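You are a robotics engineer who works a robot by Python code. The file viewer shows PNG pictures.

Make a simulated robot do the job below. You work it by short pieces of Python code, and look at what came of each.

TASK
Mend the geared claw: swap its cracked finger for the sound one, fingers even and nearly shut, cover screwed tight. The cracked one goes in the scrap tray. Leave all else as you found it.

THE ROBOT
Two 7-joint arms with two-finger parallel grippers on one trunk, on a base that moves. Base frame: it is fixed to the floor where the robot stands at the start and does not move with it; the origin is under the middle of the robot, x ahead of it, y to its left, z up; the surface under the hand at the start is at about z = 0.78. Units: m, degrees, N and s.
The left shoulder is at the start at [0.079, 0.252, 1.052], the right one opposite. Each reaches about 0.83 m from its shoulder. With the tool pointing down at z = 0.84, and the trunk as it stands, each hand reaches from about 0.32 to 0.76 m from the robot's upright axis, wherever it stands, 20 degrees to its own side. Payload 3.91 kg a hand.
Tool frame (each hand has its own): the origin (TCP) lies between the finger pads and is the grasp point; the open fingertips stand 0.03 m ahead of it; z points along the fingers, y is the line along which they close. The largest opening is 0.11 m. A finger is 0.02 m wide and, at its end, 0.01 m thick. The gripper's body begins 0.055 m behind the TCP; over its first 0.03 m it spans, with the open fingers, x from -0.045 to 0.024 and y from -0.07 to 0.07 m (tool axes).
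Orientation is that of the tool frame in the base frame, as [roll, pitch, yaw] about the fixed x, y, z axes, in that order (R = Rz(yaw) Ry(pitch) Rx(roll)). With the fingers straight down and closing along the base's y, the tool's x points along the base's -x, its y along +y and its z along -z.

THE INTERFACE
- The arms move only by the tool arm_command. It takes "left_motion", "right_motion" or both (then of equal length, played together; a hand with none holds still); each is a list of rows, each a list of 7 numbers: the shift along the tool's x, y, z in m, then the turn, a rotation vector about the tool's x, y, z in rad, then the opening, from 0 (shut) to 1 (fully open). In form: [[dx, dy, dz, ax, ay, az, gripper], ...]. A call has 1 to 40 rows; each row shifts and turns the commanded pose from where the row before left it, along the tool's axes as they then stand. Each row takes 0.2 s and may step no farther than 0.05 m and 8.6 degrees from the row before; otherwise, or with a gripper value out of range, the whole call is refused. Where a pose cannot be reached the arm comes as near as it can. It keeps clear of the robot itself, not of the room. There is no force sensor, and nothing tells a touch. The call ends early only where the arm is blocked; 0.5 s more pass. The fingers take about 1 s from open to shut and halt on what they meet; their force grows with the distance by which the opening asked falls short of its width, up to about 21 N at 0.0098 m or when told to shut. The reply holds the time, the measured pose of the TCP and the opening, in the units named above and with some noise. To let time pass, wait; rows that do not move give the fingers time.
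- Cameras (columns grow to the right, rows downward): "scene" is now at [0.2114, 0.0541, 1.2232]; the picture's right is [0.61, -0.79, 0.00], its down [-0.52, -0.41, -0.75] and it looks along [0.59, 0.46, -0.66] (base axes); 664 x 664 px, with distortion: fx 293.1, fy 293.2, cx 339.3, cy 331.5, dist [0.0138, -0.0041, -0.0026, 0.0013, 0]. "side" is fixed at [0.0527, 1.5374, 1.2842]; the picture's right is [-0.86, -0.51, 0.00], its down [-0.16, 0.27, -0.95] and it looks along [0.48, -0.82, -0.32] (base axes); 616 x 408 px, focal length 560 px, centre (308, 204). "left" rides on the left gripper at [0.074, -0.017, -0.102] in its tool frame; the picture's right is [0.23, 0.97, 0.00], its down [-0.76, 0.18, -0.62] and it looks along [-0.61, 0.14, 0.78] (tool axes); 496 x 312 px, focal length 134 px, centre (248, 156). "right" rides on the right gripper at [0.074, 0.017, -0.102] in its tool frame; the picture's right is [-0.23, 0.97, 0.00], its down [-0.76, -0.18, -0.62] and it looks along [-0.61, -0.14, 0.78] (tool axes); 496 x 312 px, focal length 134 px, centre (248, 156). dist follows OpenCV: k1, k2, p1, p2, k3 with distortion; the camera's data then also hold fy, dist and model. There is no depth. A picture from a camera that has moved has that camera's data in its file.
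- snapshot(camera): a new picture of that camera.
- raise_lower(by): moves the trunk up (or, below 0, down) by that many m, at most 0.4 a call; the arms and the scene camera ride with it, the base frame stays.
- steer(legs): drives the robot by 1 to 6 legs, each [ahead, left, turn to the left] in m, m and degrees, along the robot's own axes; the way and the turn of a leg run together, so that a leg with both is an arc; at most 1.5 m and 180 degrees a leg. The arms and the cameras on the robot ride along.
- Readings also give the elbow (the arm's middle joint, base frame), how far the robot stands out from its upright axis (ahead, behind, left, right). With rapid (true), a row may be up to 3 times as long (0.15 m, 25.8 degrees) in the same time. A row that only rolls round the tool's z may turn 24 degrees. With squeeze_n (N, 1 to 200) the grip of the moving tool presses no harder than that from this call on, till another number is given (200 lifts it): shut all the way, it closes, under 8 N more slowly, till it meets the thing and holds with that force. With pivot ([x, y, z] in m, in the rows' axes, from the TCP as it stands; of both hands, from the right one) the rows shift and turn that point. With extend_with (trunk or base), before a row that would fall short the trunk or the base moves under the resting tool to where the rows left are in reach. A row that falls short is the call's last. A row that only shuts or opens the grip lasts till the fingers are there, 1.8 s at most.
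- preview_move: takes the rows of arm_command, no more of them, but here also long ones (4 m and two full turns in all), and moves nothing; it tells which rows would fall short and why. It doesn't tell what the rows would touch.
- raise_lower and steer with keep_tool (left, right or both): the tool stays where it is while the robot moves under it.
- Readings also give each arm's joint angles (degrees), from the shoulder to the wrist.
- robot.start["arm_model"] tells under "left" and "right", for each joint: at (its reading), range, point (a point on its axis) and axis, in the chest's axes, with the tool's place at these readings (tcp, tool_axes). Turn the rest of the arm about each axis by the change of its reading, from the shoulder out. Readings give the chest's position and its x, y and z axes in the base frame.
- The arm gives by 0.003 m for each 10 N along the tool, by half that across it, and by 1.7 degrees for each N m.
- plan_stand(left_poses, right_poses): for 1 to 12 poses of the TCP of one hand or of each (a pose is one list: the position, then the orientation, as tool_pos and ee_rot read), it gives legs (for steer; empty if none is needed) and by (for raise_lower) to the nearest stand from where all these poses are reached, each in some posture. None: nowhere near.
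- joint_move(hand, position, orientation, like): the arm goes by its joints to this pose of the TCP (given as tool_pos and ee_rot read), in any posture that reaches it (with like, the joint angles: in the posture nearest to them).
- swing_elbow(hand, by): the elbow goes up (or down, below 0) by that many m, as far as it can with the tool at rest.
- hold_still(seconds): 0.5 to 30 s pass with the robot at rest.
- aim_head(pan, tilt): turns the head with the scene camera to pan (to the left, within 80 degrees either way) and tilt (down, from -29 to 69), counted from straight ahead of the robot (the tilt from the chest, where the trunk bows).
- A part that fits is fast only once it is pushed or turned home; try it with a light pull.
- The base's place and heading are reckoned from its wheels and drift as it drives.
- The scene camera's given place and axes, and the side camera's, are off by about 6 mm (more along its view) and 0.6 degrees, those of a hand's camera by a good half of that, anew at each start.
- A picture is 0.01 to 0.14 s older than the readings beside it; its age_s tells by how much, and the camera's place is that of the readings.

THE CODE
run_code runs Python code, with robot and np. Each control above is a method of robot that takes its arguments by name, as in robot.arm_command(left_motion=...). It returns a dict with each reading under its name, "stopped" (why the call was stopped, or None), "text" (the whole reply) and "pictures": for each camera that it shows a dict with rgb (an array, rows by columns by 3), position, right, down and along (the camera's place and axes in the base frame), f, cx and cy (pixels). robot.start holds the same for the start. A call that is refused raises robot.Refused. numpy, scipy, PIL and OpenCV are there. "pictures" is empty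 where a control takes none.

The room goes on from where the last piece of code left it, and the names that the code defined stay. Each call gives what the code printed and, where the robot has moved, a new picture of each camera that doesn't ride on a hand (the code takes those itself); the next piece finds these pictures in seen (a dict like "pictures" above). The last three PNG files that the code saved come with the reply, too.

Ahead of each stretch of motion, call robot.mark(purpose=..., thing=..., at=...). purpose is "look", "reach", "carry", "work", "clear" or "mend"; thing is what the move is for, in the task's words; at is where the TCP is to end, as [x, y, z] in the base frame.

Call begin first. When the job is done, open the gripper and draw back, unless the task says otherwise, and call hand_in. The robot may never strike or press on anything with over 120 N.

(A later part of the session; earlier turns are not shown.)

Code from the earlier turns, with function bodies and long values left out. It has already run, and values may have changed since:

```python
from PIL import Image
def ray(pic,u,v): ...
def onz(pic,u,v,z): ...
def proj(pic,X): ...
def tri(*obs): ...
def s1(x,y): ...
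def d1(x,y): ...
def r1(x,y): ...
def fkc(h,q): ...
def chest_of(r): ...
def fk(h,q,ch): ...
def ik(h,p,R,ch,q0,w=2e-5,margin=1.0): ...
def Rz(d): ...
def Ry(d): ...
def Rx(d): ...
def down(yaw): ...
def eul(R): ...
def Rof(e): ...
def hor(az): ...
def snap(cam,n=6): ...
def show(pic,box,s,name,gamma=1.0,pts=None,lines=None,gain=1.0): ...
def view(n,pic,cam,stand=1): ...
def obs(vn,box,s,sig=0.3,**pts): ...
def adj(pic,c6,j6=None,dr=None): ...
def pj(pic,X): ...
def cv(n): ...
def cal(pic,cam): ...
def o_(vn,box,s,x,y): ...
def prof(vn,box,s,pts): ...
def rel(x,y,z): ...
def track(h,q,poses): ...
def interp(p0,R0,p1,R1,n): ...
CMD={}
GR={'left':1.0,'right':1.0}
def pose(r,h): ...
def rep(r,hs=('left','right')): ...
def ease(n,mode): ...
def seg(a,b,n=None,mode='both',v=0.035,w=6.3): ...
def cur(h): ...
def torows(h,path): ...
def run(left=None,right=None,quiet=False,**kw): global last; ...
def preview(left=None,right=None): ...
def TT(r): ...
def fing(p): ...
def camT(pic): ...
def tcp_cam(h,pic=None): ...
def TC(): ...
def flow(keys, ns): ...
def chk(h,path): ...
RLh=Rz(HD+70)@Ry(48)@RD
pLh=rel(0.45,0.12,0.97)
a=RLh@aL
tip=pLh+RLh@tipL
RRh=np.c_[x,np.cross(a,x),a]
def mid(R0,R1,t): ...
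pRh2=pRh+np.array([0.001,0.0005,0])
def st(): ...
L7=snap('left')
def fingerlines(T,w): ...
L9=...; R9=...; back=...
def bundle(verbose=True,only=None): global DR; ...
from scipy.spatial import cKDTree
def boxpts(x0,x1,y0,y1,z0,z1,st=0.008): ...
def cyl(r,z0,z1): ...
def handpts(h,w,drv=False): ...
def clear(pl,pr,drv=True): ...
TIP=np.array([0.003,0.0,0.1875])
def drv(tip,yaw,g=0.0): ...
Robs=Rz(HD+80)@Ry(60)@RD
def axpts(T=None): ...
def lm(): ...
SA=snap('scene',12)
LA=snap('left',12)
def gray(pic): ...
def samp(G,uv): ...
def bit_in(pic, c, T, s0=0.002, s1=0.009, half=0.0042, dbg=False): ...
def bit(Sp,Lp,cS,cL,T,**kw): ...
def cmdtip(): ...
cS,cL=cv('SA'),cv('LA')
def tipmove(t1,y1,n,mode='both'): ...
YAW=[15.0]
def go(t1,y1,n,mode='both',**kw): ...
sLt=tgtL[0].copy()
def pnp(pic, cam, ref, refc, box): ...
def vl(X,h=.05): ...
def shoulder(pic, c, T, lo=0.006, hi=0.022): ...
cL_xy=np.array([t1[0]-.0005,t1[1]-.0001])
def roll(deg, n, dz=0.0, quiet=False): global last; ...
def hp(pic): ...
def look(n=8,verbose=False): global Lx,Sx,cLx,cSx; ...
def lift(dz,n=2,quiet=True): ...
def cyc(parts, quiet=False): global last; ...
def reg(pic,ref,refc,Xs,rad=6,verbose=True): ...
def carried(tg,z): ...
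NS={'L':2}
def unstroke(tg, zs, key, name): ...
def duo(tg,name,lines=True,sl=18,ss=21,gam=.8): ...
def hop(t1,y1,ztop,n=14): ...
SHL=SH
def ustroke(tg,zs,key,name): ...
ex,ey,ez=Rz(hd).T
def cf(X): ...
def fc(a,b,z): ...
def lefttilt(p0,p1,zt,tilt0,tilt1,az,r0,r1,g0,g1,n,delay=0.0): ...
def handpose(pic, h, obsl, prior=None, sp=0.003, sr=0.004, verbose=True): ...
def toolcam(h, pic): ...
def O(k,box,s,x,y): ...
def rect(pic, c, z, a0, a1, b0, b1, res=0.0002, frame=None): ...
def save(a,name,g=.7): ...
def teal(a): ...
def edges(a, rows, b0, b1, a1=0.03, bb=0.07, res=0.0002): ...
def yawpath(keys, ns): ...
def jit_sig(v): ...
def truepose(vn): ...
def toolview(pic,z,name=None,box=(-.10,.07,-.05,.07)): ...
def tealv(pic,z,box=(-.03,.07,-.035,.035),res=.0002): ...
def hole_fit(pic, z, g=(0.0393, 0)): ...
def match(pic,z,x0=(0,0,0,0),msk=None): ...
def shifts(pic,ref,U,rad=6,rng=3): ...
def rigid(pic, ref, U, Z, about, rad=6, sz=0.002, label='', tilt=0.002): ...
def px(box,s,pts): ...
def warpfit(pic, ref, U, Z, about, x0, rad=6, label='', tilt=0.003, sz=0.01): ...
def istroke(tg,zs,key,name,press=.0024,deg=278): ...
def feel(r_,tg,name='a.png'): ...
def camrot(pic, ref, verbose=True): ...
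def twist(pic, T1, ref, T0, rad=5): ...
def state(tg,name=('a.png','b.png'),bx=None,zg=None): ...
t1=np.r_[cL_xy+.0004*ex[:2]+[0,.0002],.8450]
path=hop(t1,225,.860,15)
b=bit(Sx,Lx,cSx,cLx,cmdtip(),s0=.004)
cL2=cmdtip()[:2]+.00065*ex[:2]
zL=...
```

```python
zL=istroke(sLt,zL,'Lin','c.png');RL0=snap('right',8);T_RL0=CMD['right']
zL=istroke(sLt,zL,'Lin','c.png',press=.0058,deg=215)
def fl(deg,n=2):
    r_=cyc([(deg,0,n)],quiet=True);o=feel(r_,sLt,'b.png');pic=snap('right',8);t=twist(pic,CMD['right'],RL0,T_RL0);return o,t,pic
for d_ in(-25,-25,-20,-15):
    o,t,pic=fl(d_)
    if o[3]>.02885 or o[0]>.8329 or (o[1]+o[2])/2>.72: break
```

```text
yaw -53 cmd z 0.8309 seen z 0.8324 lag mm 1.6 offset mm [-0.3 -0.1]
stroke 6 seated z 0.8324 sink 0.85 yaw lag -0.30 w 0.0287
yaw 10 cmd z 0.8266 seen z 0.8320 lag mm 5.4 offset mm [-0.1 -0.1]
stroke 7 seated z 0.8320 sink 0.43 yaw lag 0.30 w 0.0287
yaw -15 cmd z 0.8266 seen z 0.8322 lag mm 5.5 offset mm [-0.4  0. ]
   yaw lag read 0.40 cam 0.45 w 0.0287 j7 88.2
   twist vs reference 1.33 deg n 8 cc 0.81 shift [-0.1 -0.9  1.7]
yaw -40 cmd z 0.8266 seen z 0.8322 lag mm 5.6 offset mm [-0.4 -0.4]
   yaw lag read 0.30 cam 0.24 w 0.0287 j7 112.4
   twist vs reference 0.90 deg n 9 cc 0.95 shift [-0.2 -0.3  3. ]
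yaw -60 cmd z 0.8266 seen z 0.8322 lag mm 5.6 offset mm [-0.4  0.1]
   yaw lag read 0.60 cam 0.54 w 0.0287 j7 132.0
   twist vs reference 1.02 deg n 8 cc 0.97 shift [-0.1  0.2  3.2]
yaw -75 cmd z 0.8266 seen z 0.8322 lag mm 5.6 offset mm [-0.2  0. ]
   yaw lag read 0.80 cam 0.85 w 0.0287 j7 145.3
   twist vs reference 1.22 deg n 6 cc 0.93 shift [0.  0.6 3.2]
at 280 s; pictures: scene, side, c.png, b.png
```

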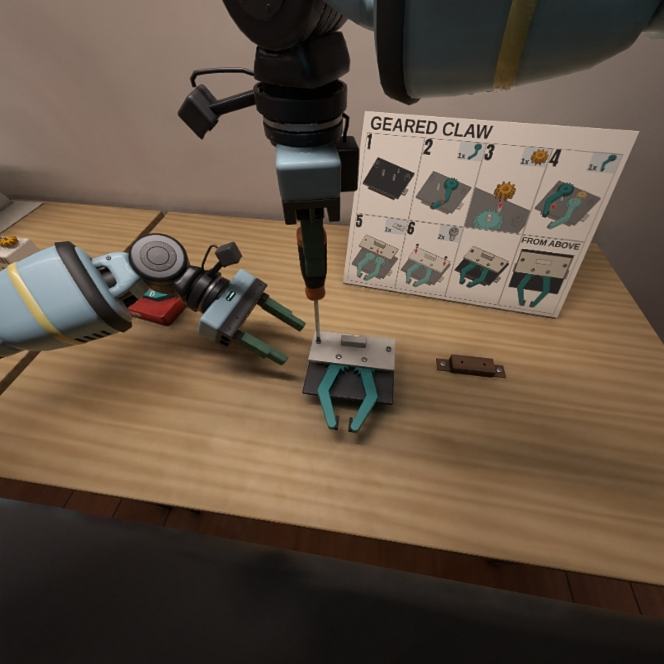

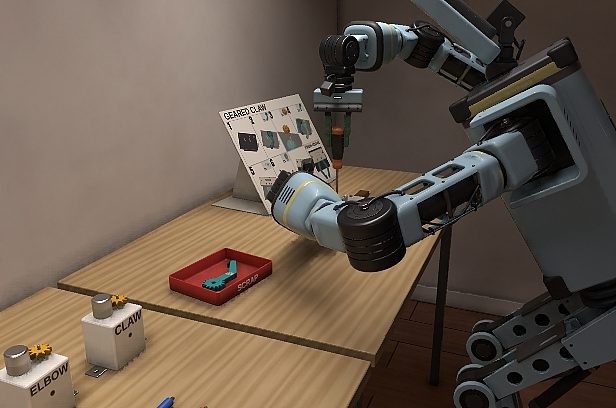

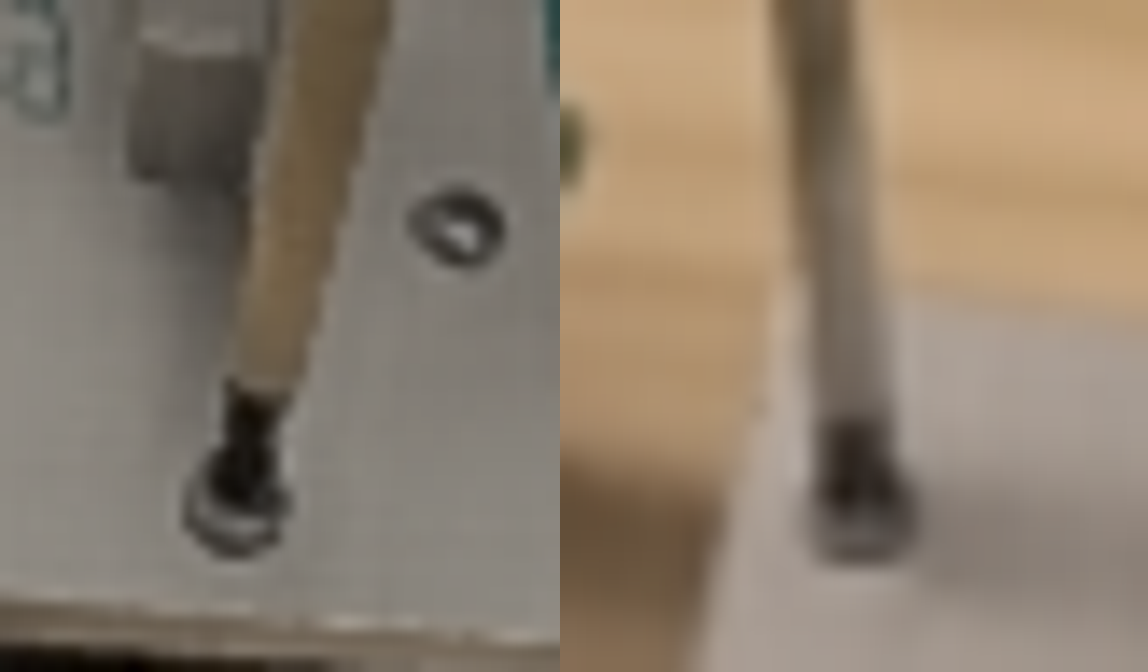

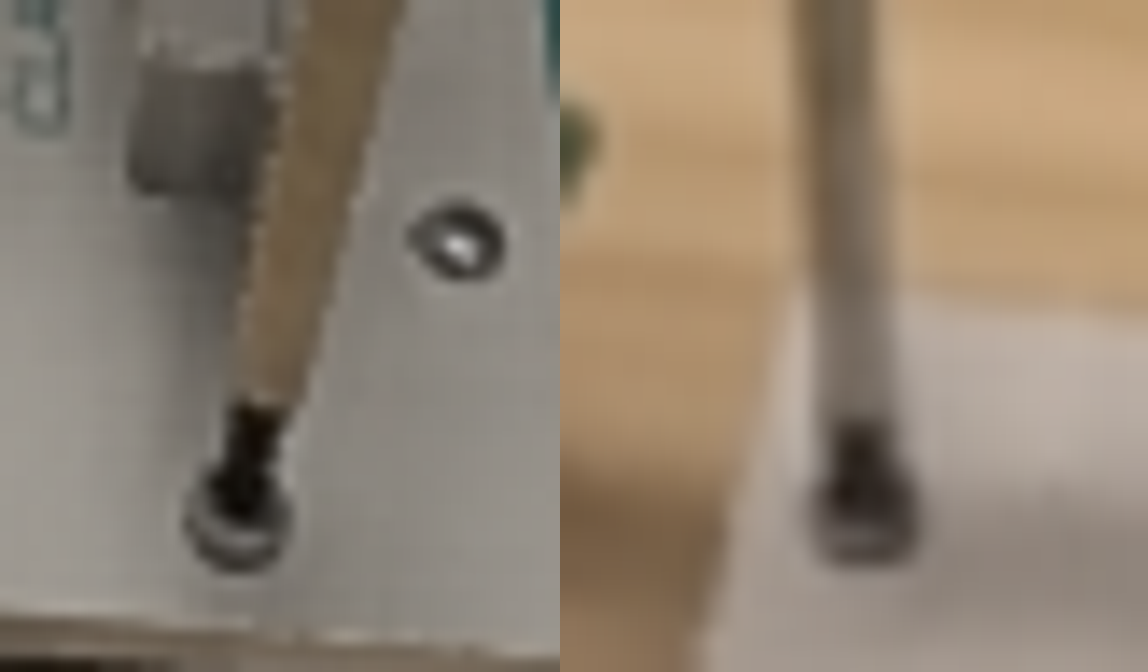

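```python
T_prev=CMD['right'];pic_prev=pic
o,t,pic=fl(-16);twist(pic,CMD['right'],pic_prev,T_prev)
i1=show(RL0,(205,90,290,190),7,None,.6);i2=show(pic,(205,90,290,190),7,None,.6);im=Image.new('RGB',(i1.width*2,i1.height));im.paste(i1,(0,0));im.paste(i2,(i1.width,0));im.save('c.png')
```

```text
yaw -91 cmd z 0.8266 seen z 0.8323 lag mm 5.7 offset mm [-0.4 -0. ]
   yaw lag read 0.90 cam 0.82 w 0.0287 j7 161.3
   twist vs reference 1.22 deg n 6 cc 0.86 shift [0.2 0.8 2.2]
   twist vs reference 0.02 deg n 6 cc 0.97 shift [-0.1  0.6 -0.8]
at 281 s; pictures: scene, side, b.png, c.png
```

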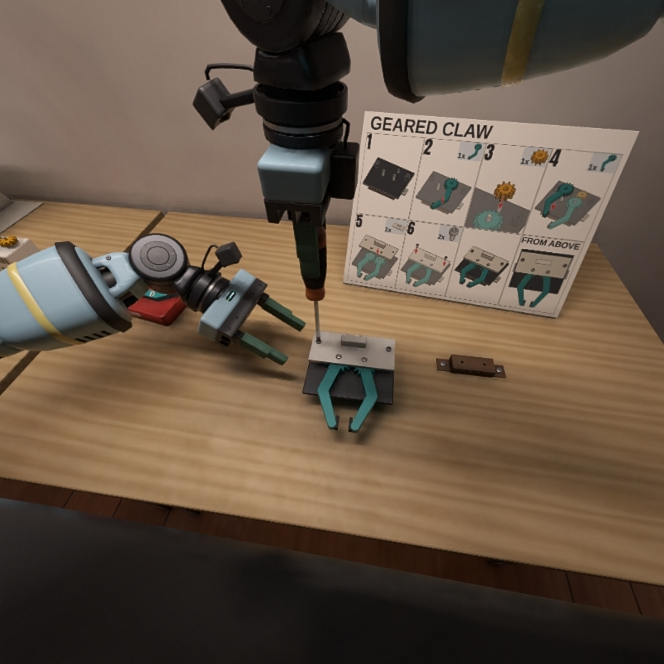

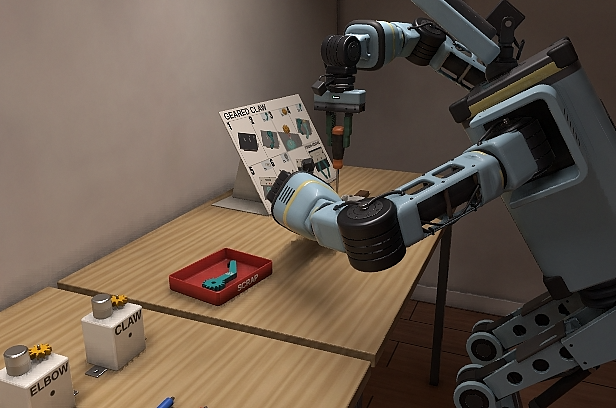

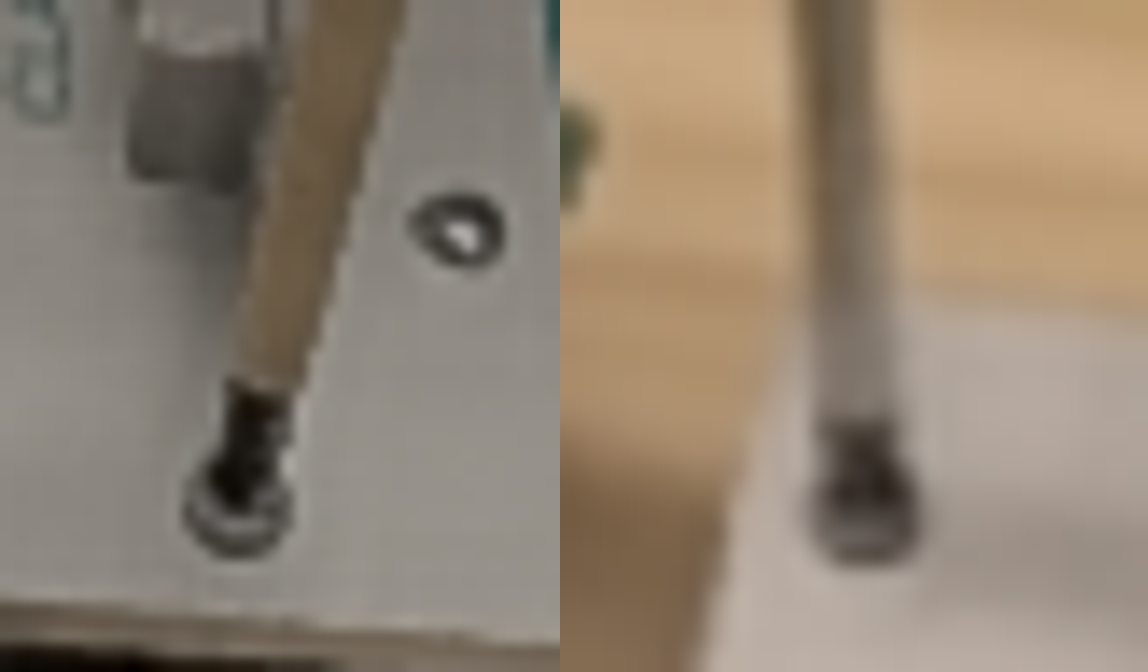

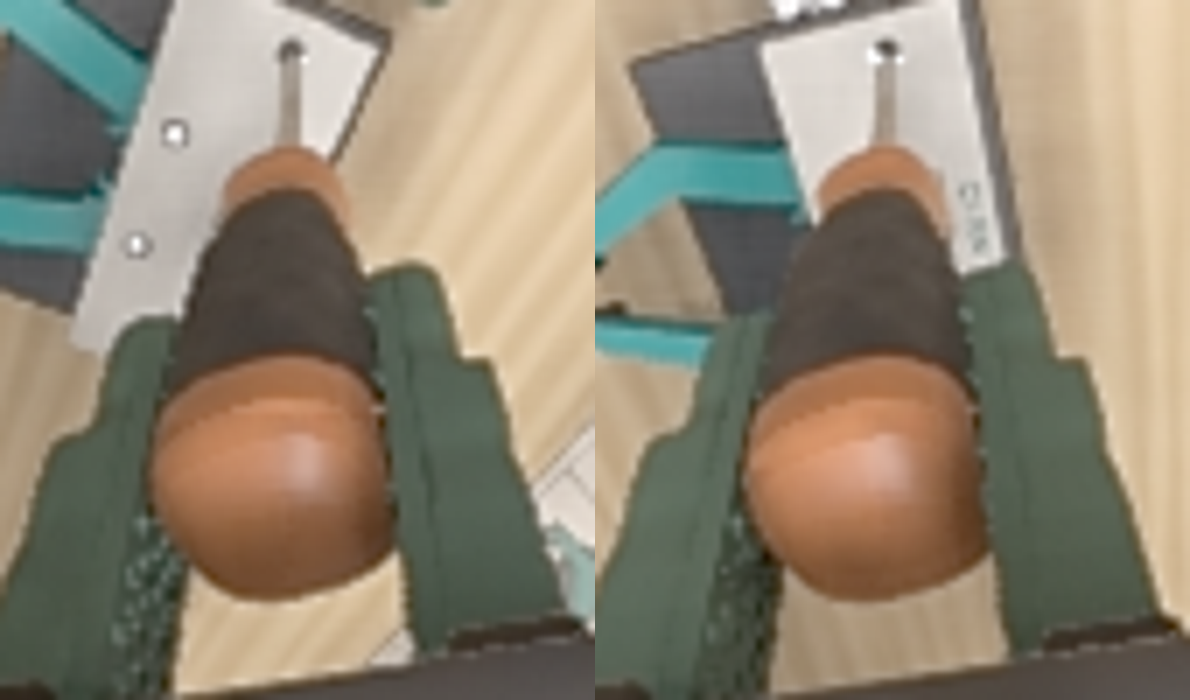

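```python
T_prev=CMD['right'];pic_prev=pic
r_=cyc([(0,.8405-cmdtip()[2],3)],quiet=True);feel(r_,sLt,'t.png');pic=snap('right',8);twist(pic,CMD['right'],pic_prev,T_prev)
look(14);Lt1,cLt1,St1,cSt1=Lx,cLx,Sx,cSx
def headview(pic,c,tg,z=.8335,w=.007): 
    a=cf(tg);return rect(pic,c,z,a[0]-w,a[0]+w,a[1]-w,a[1]+w,res=.00004)
def cmp(tg,name):
    save(np.vstack([np.hstack([headview(LA,cL,tg),headview(Lx,cLx,tg)]),np.hstack([headview(SA,cS,tg),headview(Sx,cSx,tg)])]),name,.8)
cmp(sLt,'a.png')
r_=cyc([(98,0,5)],quiet=True);picF=snap('right',8);T_F=CMD['right'];feel(r_,sLt,'t.png')
r_=cyc([(0,.8285-cmdtip()[2],3)],quiet=True);feel(r_,sLt,'b.png');twist(snap('right',8),CMD['right'],picF,T_F)
```

```text
yaw -91 cmd z 0.8405 seen z 0.8414 lag mm 0.9 offset mm [ 0.8 -0.2]
   yaw lag read -0.00 cam 0.00 w 0.0287 j7 160.6
   twist vs reference -0.72 deg n 6 cc 0.99 shift [-0.2 -1.3 -3.7]
yaw 7 cmd z 0.8405 seen z 0.8408 lag mm 0.3 offset mm [ 1.1 -0.3]
   yaw lag read -0.20 cam -0.18 w 0.0287 j7 67.2
yaw 7 cmd z 0.8285 seen z 0.8322 lag mm 3.7 offset mm [-0.  -0.1]
   yaw lag read -0.10 cam -0.13 w 0.0287 j7 67.4
   twist vs reference 0.08 deg n 17 cc 0.96 shift [-1.2 -0.3  4.1]
at 285 s; pictures: scene, side, a.png, t.png, b.png
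```

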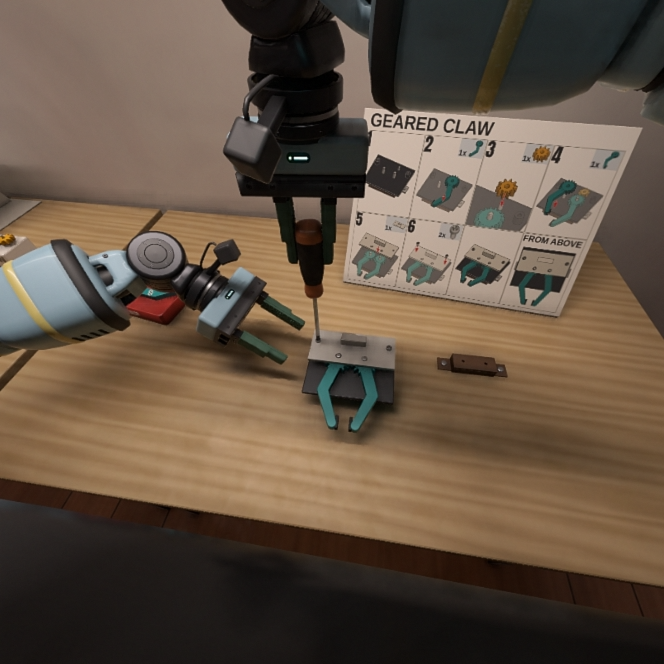

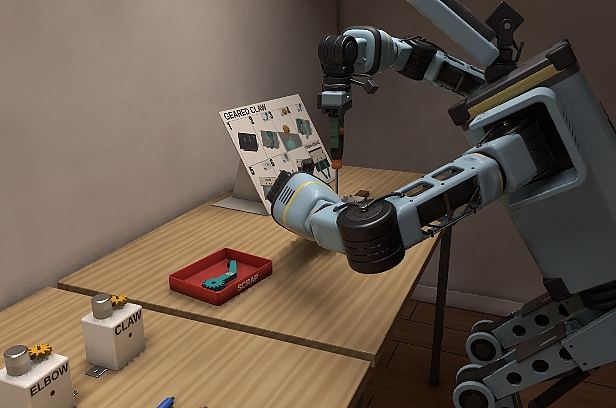

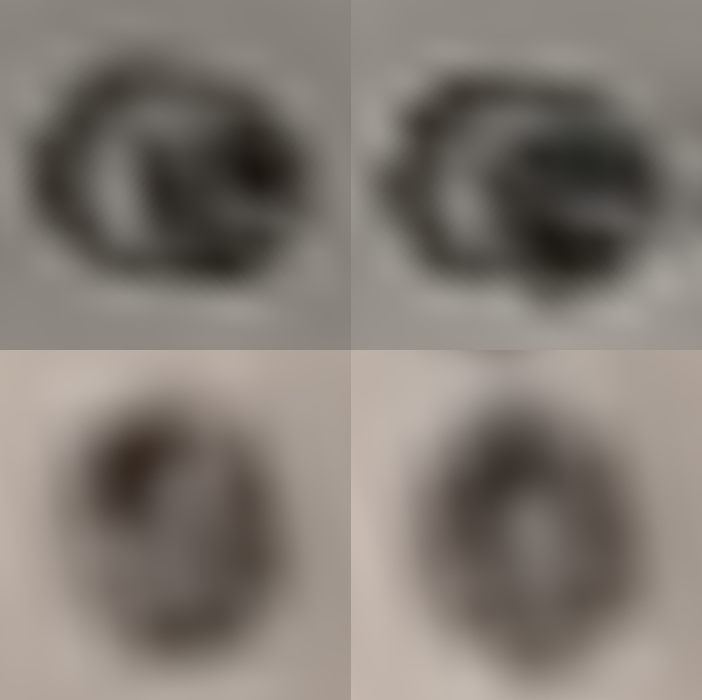

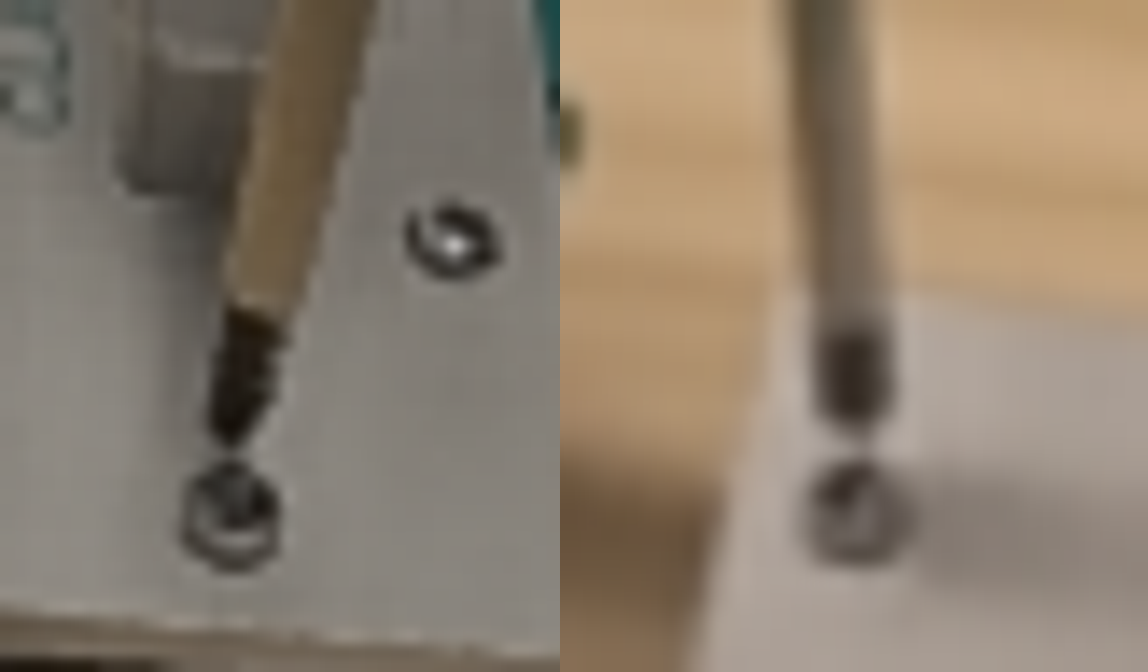

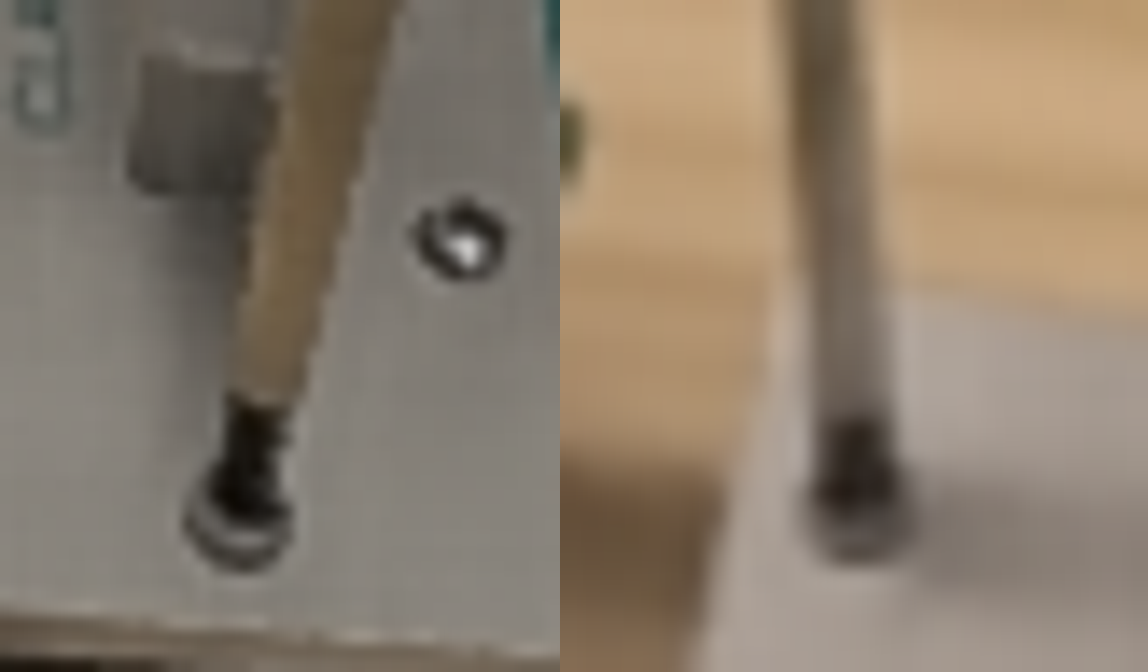

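```python
def fl2(parts):
    r_=cyc(parts,quiet=True);o=feel(r_,sLt,'b.png');pic=snap('right',8);t=twist(pic,CMD['right'],picF,T_F);return o,t,pic
o,t,pic=fl2([(0,-.002,1),(-14,0,2)])
for i in range(2):
    if o[3]>.02885 or t>1.3 or o[0]>.8329: break
    o,t,pic=fl2([(-12,0,2)])
```

```text
yaw -7 cmd z 0.8265 seen z 0.8321 lag mm 5.6 offset mm [-0.4 -0. ]
   yaw lag read 0.50 cam 0.75 w 0.0287 j7 80.8
   twist vs reference 0.89 deg n 17 cc 0.95 shift [-1.3  0.2  4.1]
yaw -19 cmd z 0.8265 seen z 0.8320 lag mm 5.5 offset mm [-0.4 -0.4]
   yaw lag read 0.60 cam 0.57 w 0.0287 j7 92.2
   twist vs reference 0.78 deg n 14 cc 0.90 shift [-1.4  0.5  5.1]
yaw -31 cmd z 0.8265 seen z 0.8321 lag mm 5.6 offset mm [-0.4 -0.2]
   yaw lag read 0.60 cam 0.53 w 0.0287 j7 104.0
   twist vs reference 0.88 deg n 10 cc 0.81 shift [-1.8 -0.4  6.7]
at 288 s; pictures: scene, side, b.png
```

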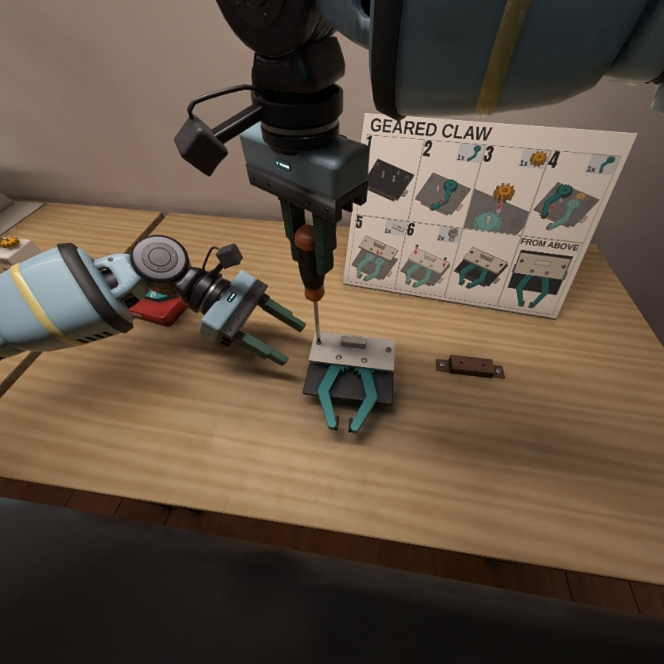

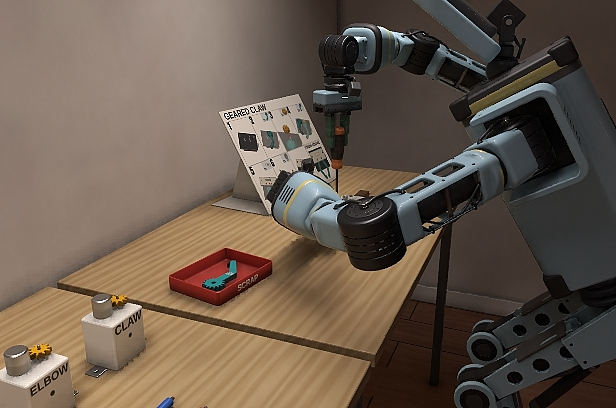

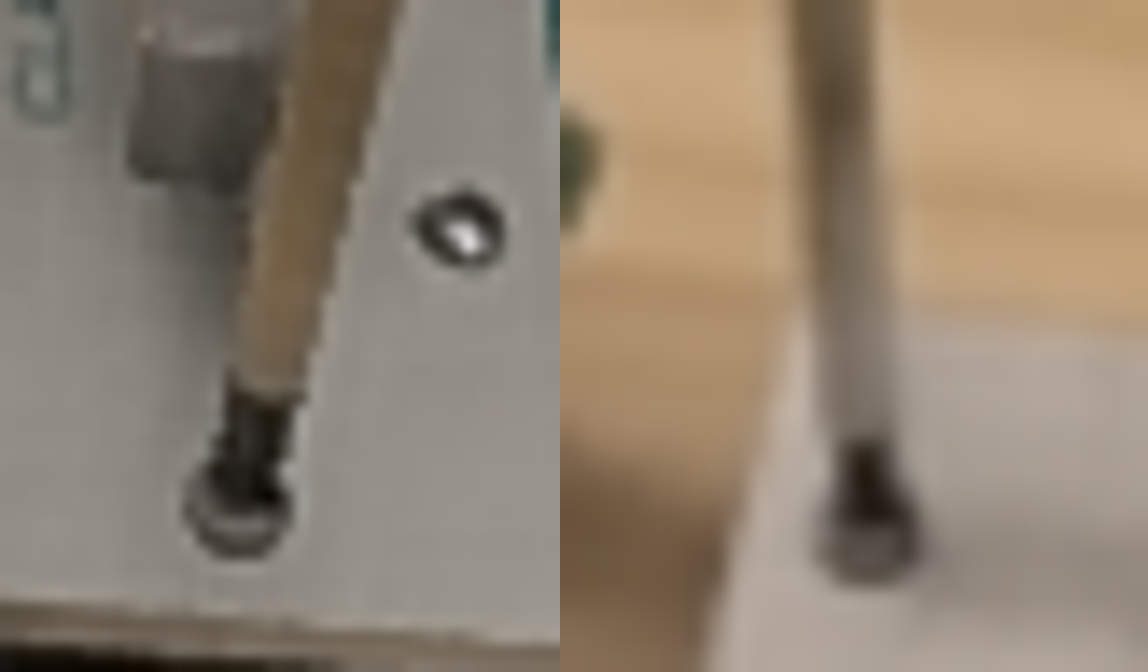

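```python
np.set_printoptions(precision=4,suppress=True)
for n in ['pRh2','RRh','pLh','RLh','back','a','tip','pL_grasp','RL_grasp','pobs','Robs','TIP','cL2','YAW']:
    print(n, globals().get(n))
print(CMD,GR)
```

```text
pRh2 [0.6089 0.3714 0.9967]
RRh [[-0.9759  0.1719  0.1343]
 [ 0.2181  0.769   0.6009]
 [ 0.      0.6157 -0.7879]]
pLh [0.6178 0.4151 0.97  ]
RLh [[-0.146  -0.9759 -0.1621]
 [-0.653   0.2181 -0.7252]
 [ 0.7431  0.     -0.6691]]
back [0.6283 0.4622 1.0135]
a [ 0.1343  0.6009 -0.7879]
tip [0.6329 0.4827 0.8501]
pL_grasp [0.5978 0.5488 0.814 ]
RL_grasp [[-0.9923  0.1239  0.    ]
 [ 0.1239  0.9923  0.    ]
 [ 0.      0.     -1.    ]]
pobs [0.65   0.4436 0.842 ]
Robs [[-0.0227 -0.999  -0.0393]
 [-0.4995  0.0454 -0.8651]
 [ 0.866   0.     -0.5   ]]
TIP [0.003  0.     0.1875]
cL2 [0.6605 0.3818]
YAW [-31]
{'left': (array([0.65  , 0.4436, 0.842 ]), array([[-0.0227, -0.999 , -0.0393],
       [-0.4995,  0.0454, -0.8651],
       [ 0.866 ,  0.    , -0.5   ]])), 'right': (array([0.6633, 0.3806, 1.014 ]), array([[-0.9164,  0.4003,  0.    ],
       [ 0.4003,  0.9164,  0.    ],
       [ 0.    ,  0.    , -1.    ]]))} {'left': 0.55, 'right': 0.0}
at 288 s; pictures: none, as the robot has not moved
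```

```python
robot.mark(purpose='clear',thing='screwdriver out of the cover screw',at=[float(x) for x in (CMD['right'][0]+[0,0,.872-cmdtip()[2]])])
cyc([(0,.872-cmdtip()[2],5)])
Lz=snap('left',6);Sz=snap('scene',6)
show(Lz,(100,30,400,260),4,'a.png',0.8)
show(Sz,(200,200,520,460),4,'b.png',0.8)
st()
```

```text
right t 289.4 p [0.6614 0.38   1.0603] rot [179.9, 0.2, 156.4] w 0.0287 err mm [-1.9 -0.6  0.8] deg [ 0.01 -0.22  0.  ] q [151.8, -3.9, -95.7, 67.9, 119.6, -94.1, 102.4] elb [0.5763, 0.0877, 1.2143]
left cam-cmd [-2.   1.7  0.5] [-0.02 -0.2   0.08]
right cam-cmd [-1.4 -0.9  0.7] [-0.03 -0.25  0.06]
at 289 s; pictures: scene, side, a.png, b.png
```

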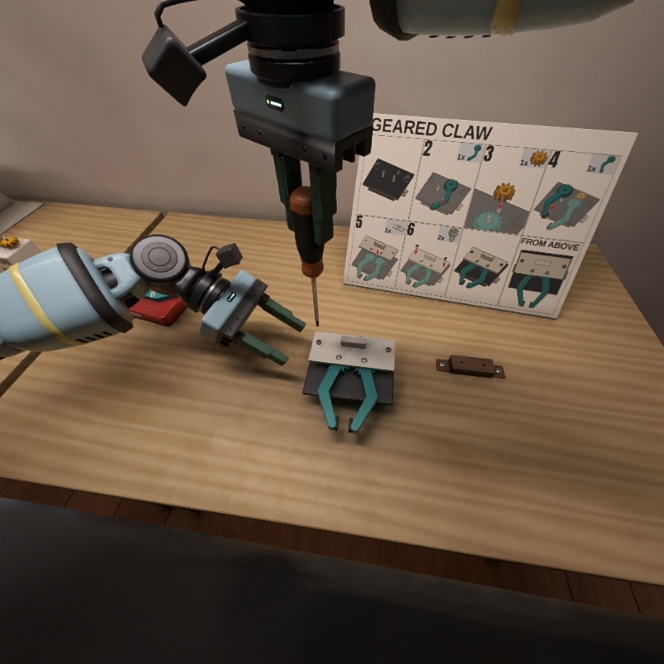

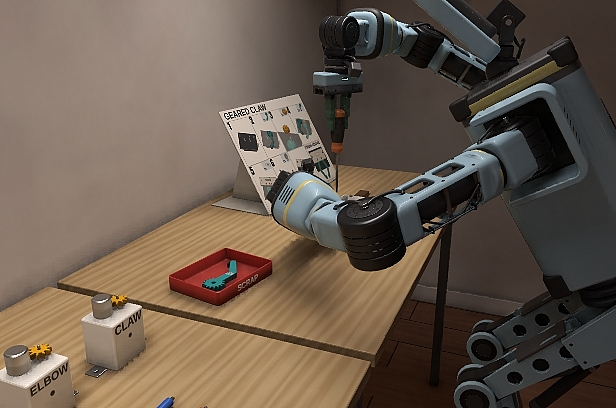

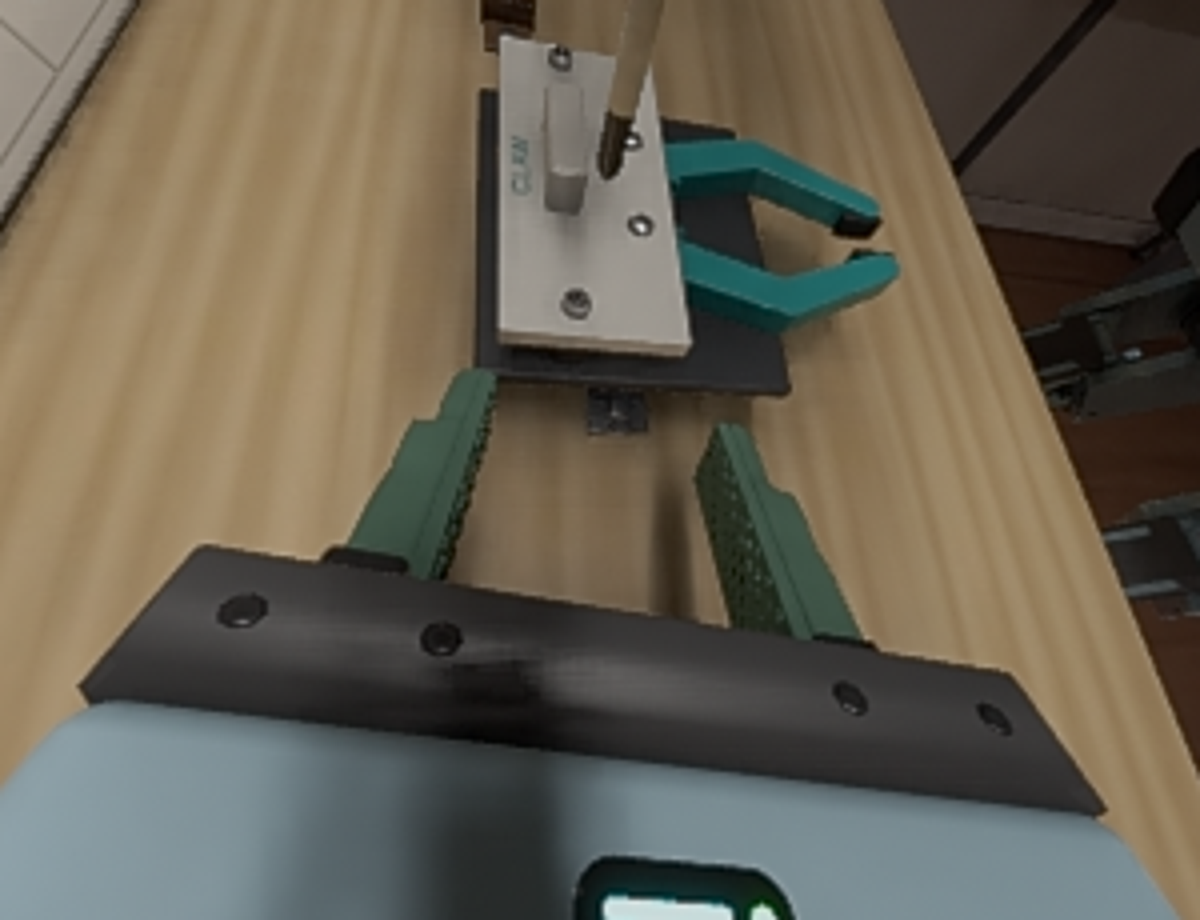

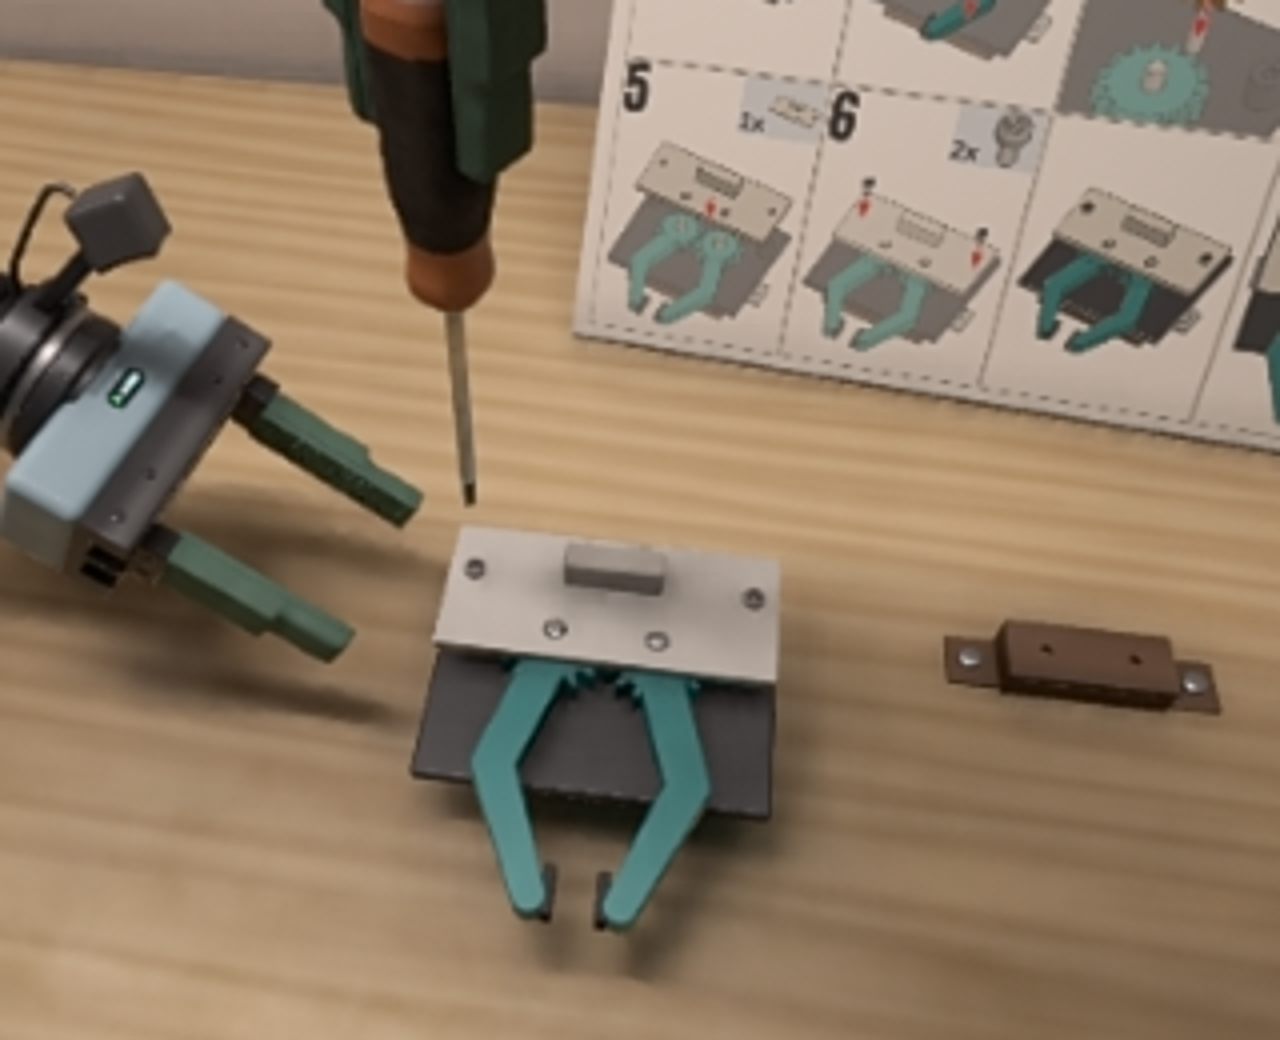

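```python
print('tip in tool at first handover',RRh.T@(tip-pRh2), 'left:',RLh.T@(tip-pLh), RLh.T@a)
pRb=tip-RRh@TIP; print(pRb)
L0=cur('left');R0=cur('right')
lk=[L0,(np.array([.645,.495,.885]),mid(Robs,RLh,.3),.55),(np.array([.636,.512,.965]),mid(Robs,RLh,.7),.55),(back+[0,0.006,0],RLh,.55),(pLh-RLh[:,2]*0.035,RLh,.55)]
pl=flow(lk,[4,4,4,4])
t0=cmdtip()
def rk(tp,R): return (np.array(tp)-R@TIP,R,0.0)
rks=[R0,rk(t0+[-.002,.004,.004],mid(R0[1],RRh,.08)),rk([.645,.43,.872],mid(R0[1],RRh,.55)),rk(tip,RRh)]
pr=flow(rks,[4,5,5])
chk('left',pl);chk('right',pr);clear(pl,pr);preview(left=pl,right=pr+[pr[-1]]*(len(pl)-len(pr)))
print(np.array([p[0]+p[1]@TIP for p in pr]))
```

```text
tip in tool at first handover [ 0.0009 -0.0006  0.1856] left: [-0.1355 -0.      0.0287] [-0.9976 -0.      0.0696]
[0.6107 0.3694 0.9979]
left 16 max step 0.0227 1.6
right 14 max step 0.0143 3.7
clearance mm [53, 57, 67, 75, 73, 74, 76, 77, 66, 52, 46, 37, 29, 22, 19, 19]
every row is in reach
[[0.6609 0.3836 0.8726]
 [0.6605 0.3846 0.8739]
 [0.6597 0.3852 0.8753]
 [0.6585 0.3858 0.876 ]
 [0.6584 0.3947 0.8761]
 [0.6559 0.403  0.8754]
 [0.6522 0.4113 0.8742]
 [0.6482 0.4201 0.873 ]
 [0.645  0.43   0.872 ]
 [0.642  0.4406 0.8681]
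 [0.6386 0.4517 0.8604]
 [0.6354 0.4627 0.8525]
 [0.6332 0.4732 0.8479]
 [0.6329 0.4827 0.8501]]
at 289 s; pictures: scene, side
```

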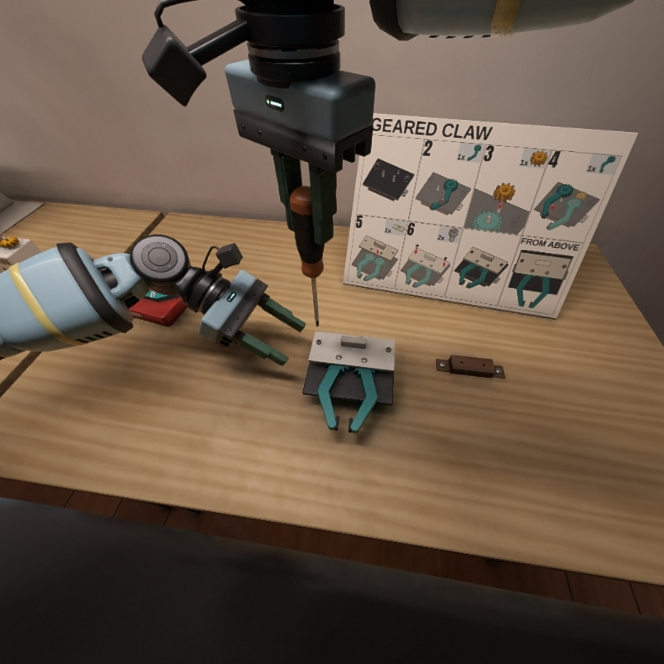

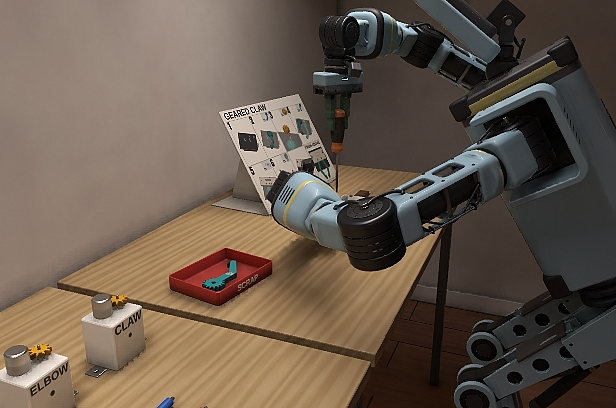

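```python
lk=[L0,(np.array([.645,.495,.885]),mid(Robs,RLh,.3),.55),(np.array([.636,.512,.965]),mid(Robs,RLh,.7),.53),(back+[0,0.004,-0.004],RLh,.5),(pLh,RLh,.5)]
pl=flow(lk,[4,4,4,6])
rks=[R0,rk(t0+[-.002,.004,.004],mid(R0[1],RRh,.08)),rk([.645,.43,.872],mid(R0[1],RRh,.55)),(pRh2,RRh,0.0)]
pr=flow(rks,[3,5,5])
chk('left',pl);chk('right',pr);clear(pl,pr);clear(pl,pr,drv=False) if False else None
# hand to hand only
o=[]
for l,r_ in zip(pl,pr+[pr[-1]]*(len(pl)-len(pr))):
    A=l[0]+handpts('left',l[2]*.11)@l[1].T;B=r_[0]+handpts('right',.029,False)@r_[1].T
    o.append(int(1e3*cKDTree(A).query(B)[0].min()))
print(o)
preview(left=pl,right=pr+[pr[-1]]*(len(pl)-len(pr)))
for n in ['L6','L7','L9','R7','R9']:
    p=globals()[n];print(n,p['position'],p['along'])
show(L7,(0,0,496,312),2,'a.png',0.8);show(L9,(0,0,496,312),2,'b.png',0.8);show(R9,(0,0,496,312),2,'c.png',0.8)
```

```text
left 18 max step 0.0229 1.6
right 13 max step 0.0148 3.7
clearance mm [53, 58, 67, 67, 66, 68, 72, 73, 62, 51, 46, 34, 25, 18, 13, 10, 10, 10]
[76, 83, 94, 100, 101, 105, 100, 98, 92, 69, 47, 34, 25, 18, 17, 17, 17, 17]
every row is in reach
L6 [0.6413 0.4373 1.0924] [-0.1812 -0.1428 -0.973 ]
L7 [0.6412 0.4373 1.0924] [-0.1812 -0.1423 -0.9731]
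L9 [0.6502 0.4836 1.138 ] [-0.1725 -0.1397 -0.9751]
R7 [0.5262 0.3389 1.0882] [ 0.676   0.2265 -0.7011]
R9 [0.5263 0.3389 1.0878] [ 0.6759  0.2257 -0.7015]
at 289 s; pictures: scene, side, a.png, b.png, c.png
```

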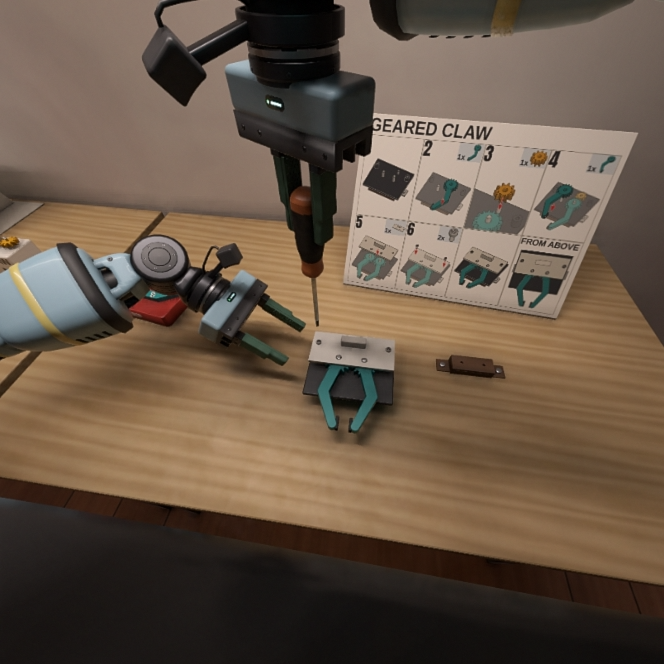

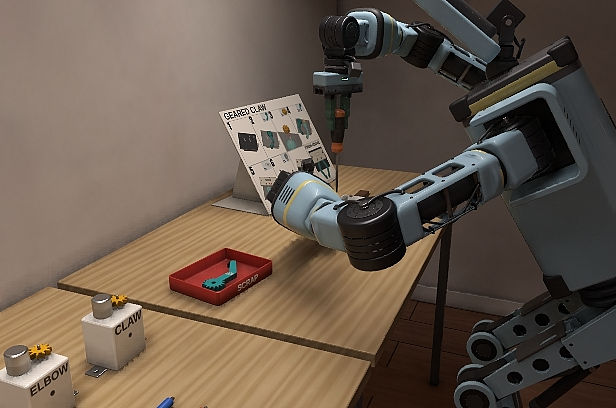

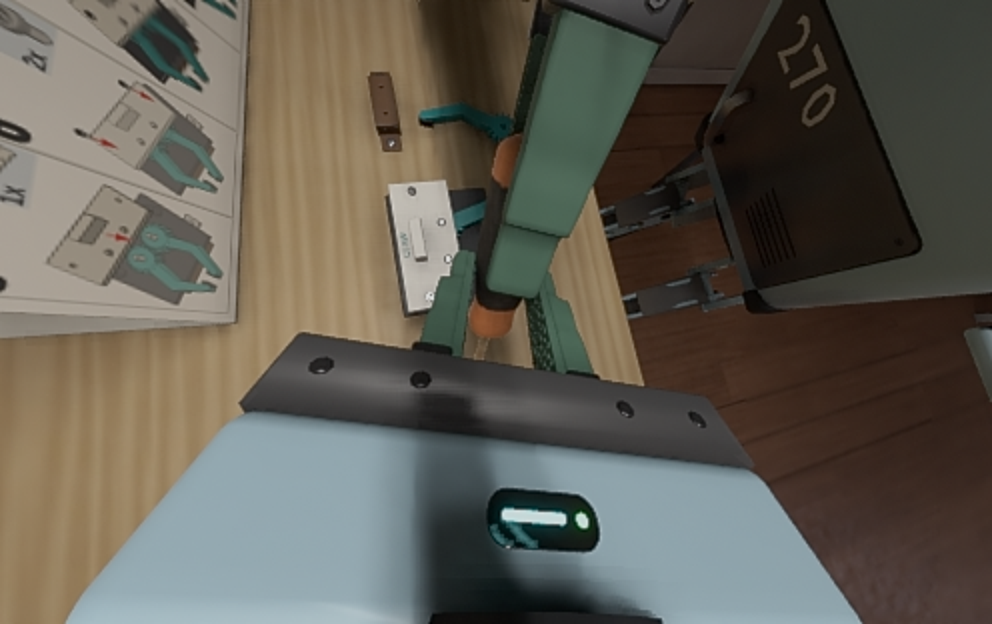

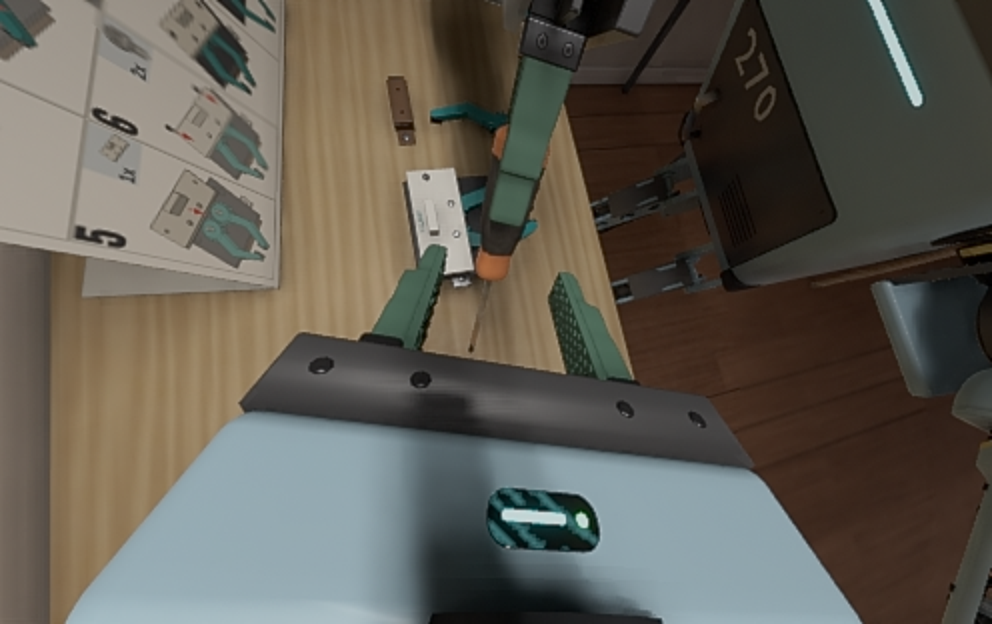

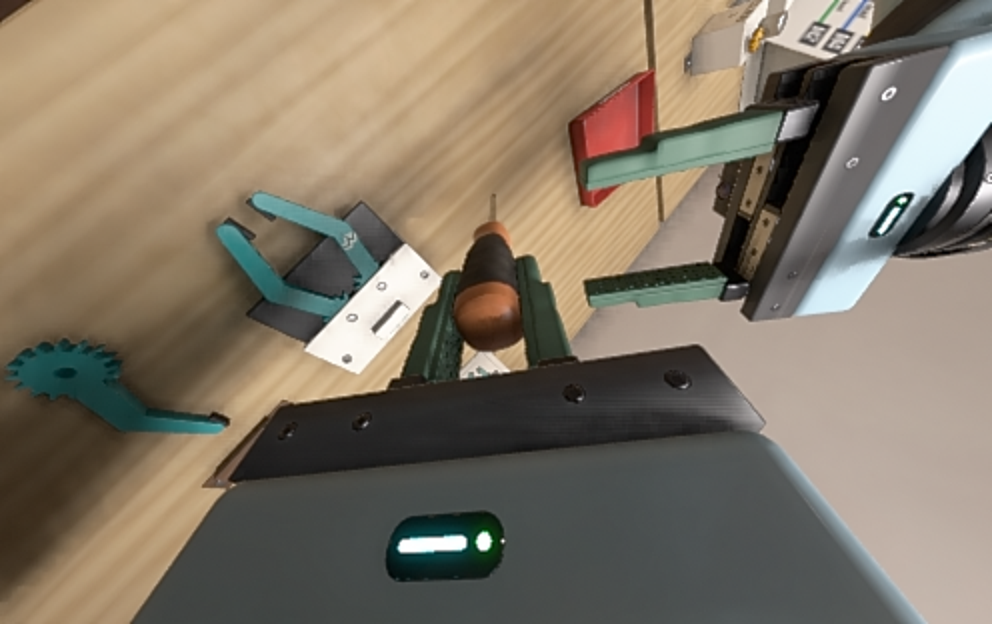

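```python
robot.mark(purpose='reach',thing='screwdriver (hand it back to the left hand)',at=[float(x) for x in pLh])
run(left=pl,right=pr)
Lb1=snap('left',4);Rb1=snap('right',4)
show(Lb1,(150,40,370,240),4,'a.png',0.8);show(L7,(150,40,370,240),4,'b.png',0.8);show(Rb1,(150,40,370,240),4,'c.png',0.8);st()
```

```text
left t 293.2 p [0.6179 0.4159 0.9721] rot [-179.9, -48.1, -102.8] w 0.0545 err mm [0.1 0.8 2.1] deg [-0.11 -0.04 -0.13] q [110.5, 49.6, -67.5, 108.3, 124.7, -75.1, 126.7] elb [0.4339, 0.7585, 1.02]
right t 293.2 p [0.6082 0.3705 0.9959] rot [142.0, 0.0, 167.4] w 0.0287 err mm [-0.7 -0.9 -0.8] deg [-0.01  0.    0.  ] q [142.7, 19.9, -94.8, 114.4, 90.1, -50.0, 120.0] elb [0.6112, -0.0481, 1.1665]
left cam-cmd [ 1.  -1.5  0.2] [-0.04 -0.04 -0.24]
right cam-cmd [-1.5  0.8 -0.5] [-0.06 -0.18  0.07]
at 293 s; pictures: scene, side, a.png, b.png, c.png
```

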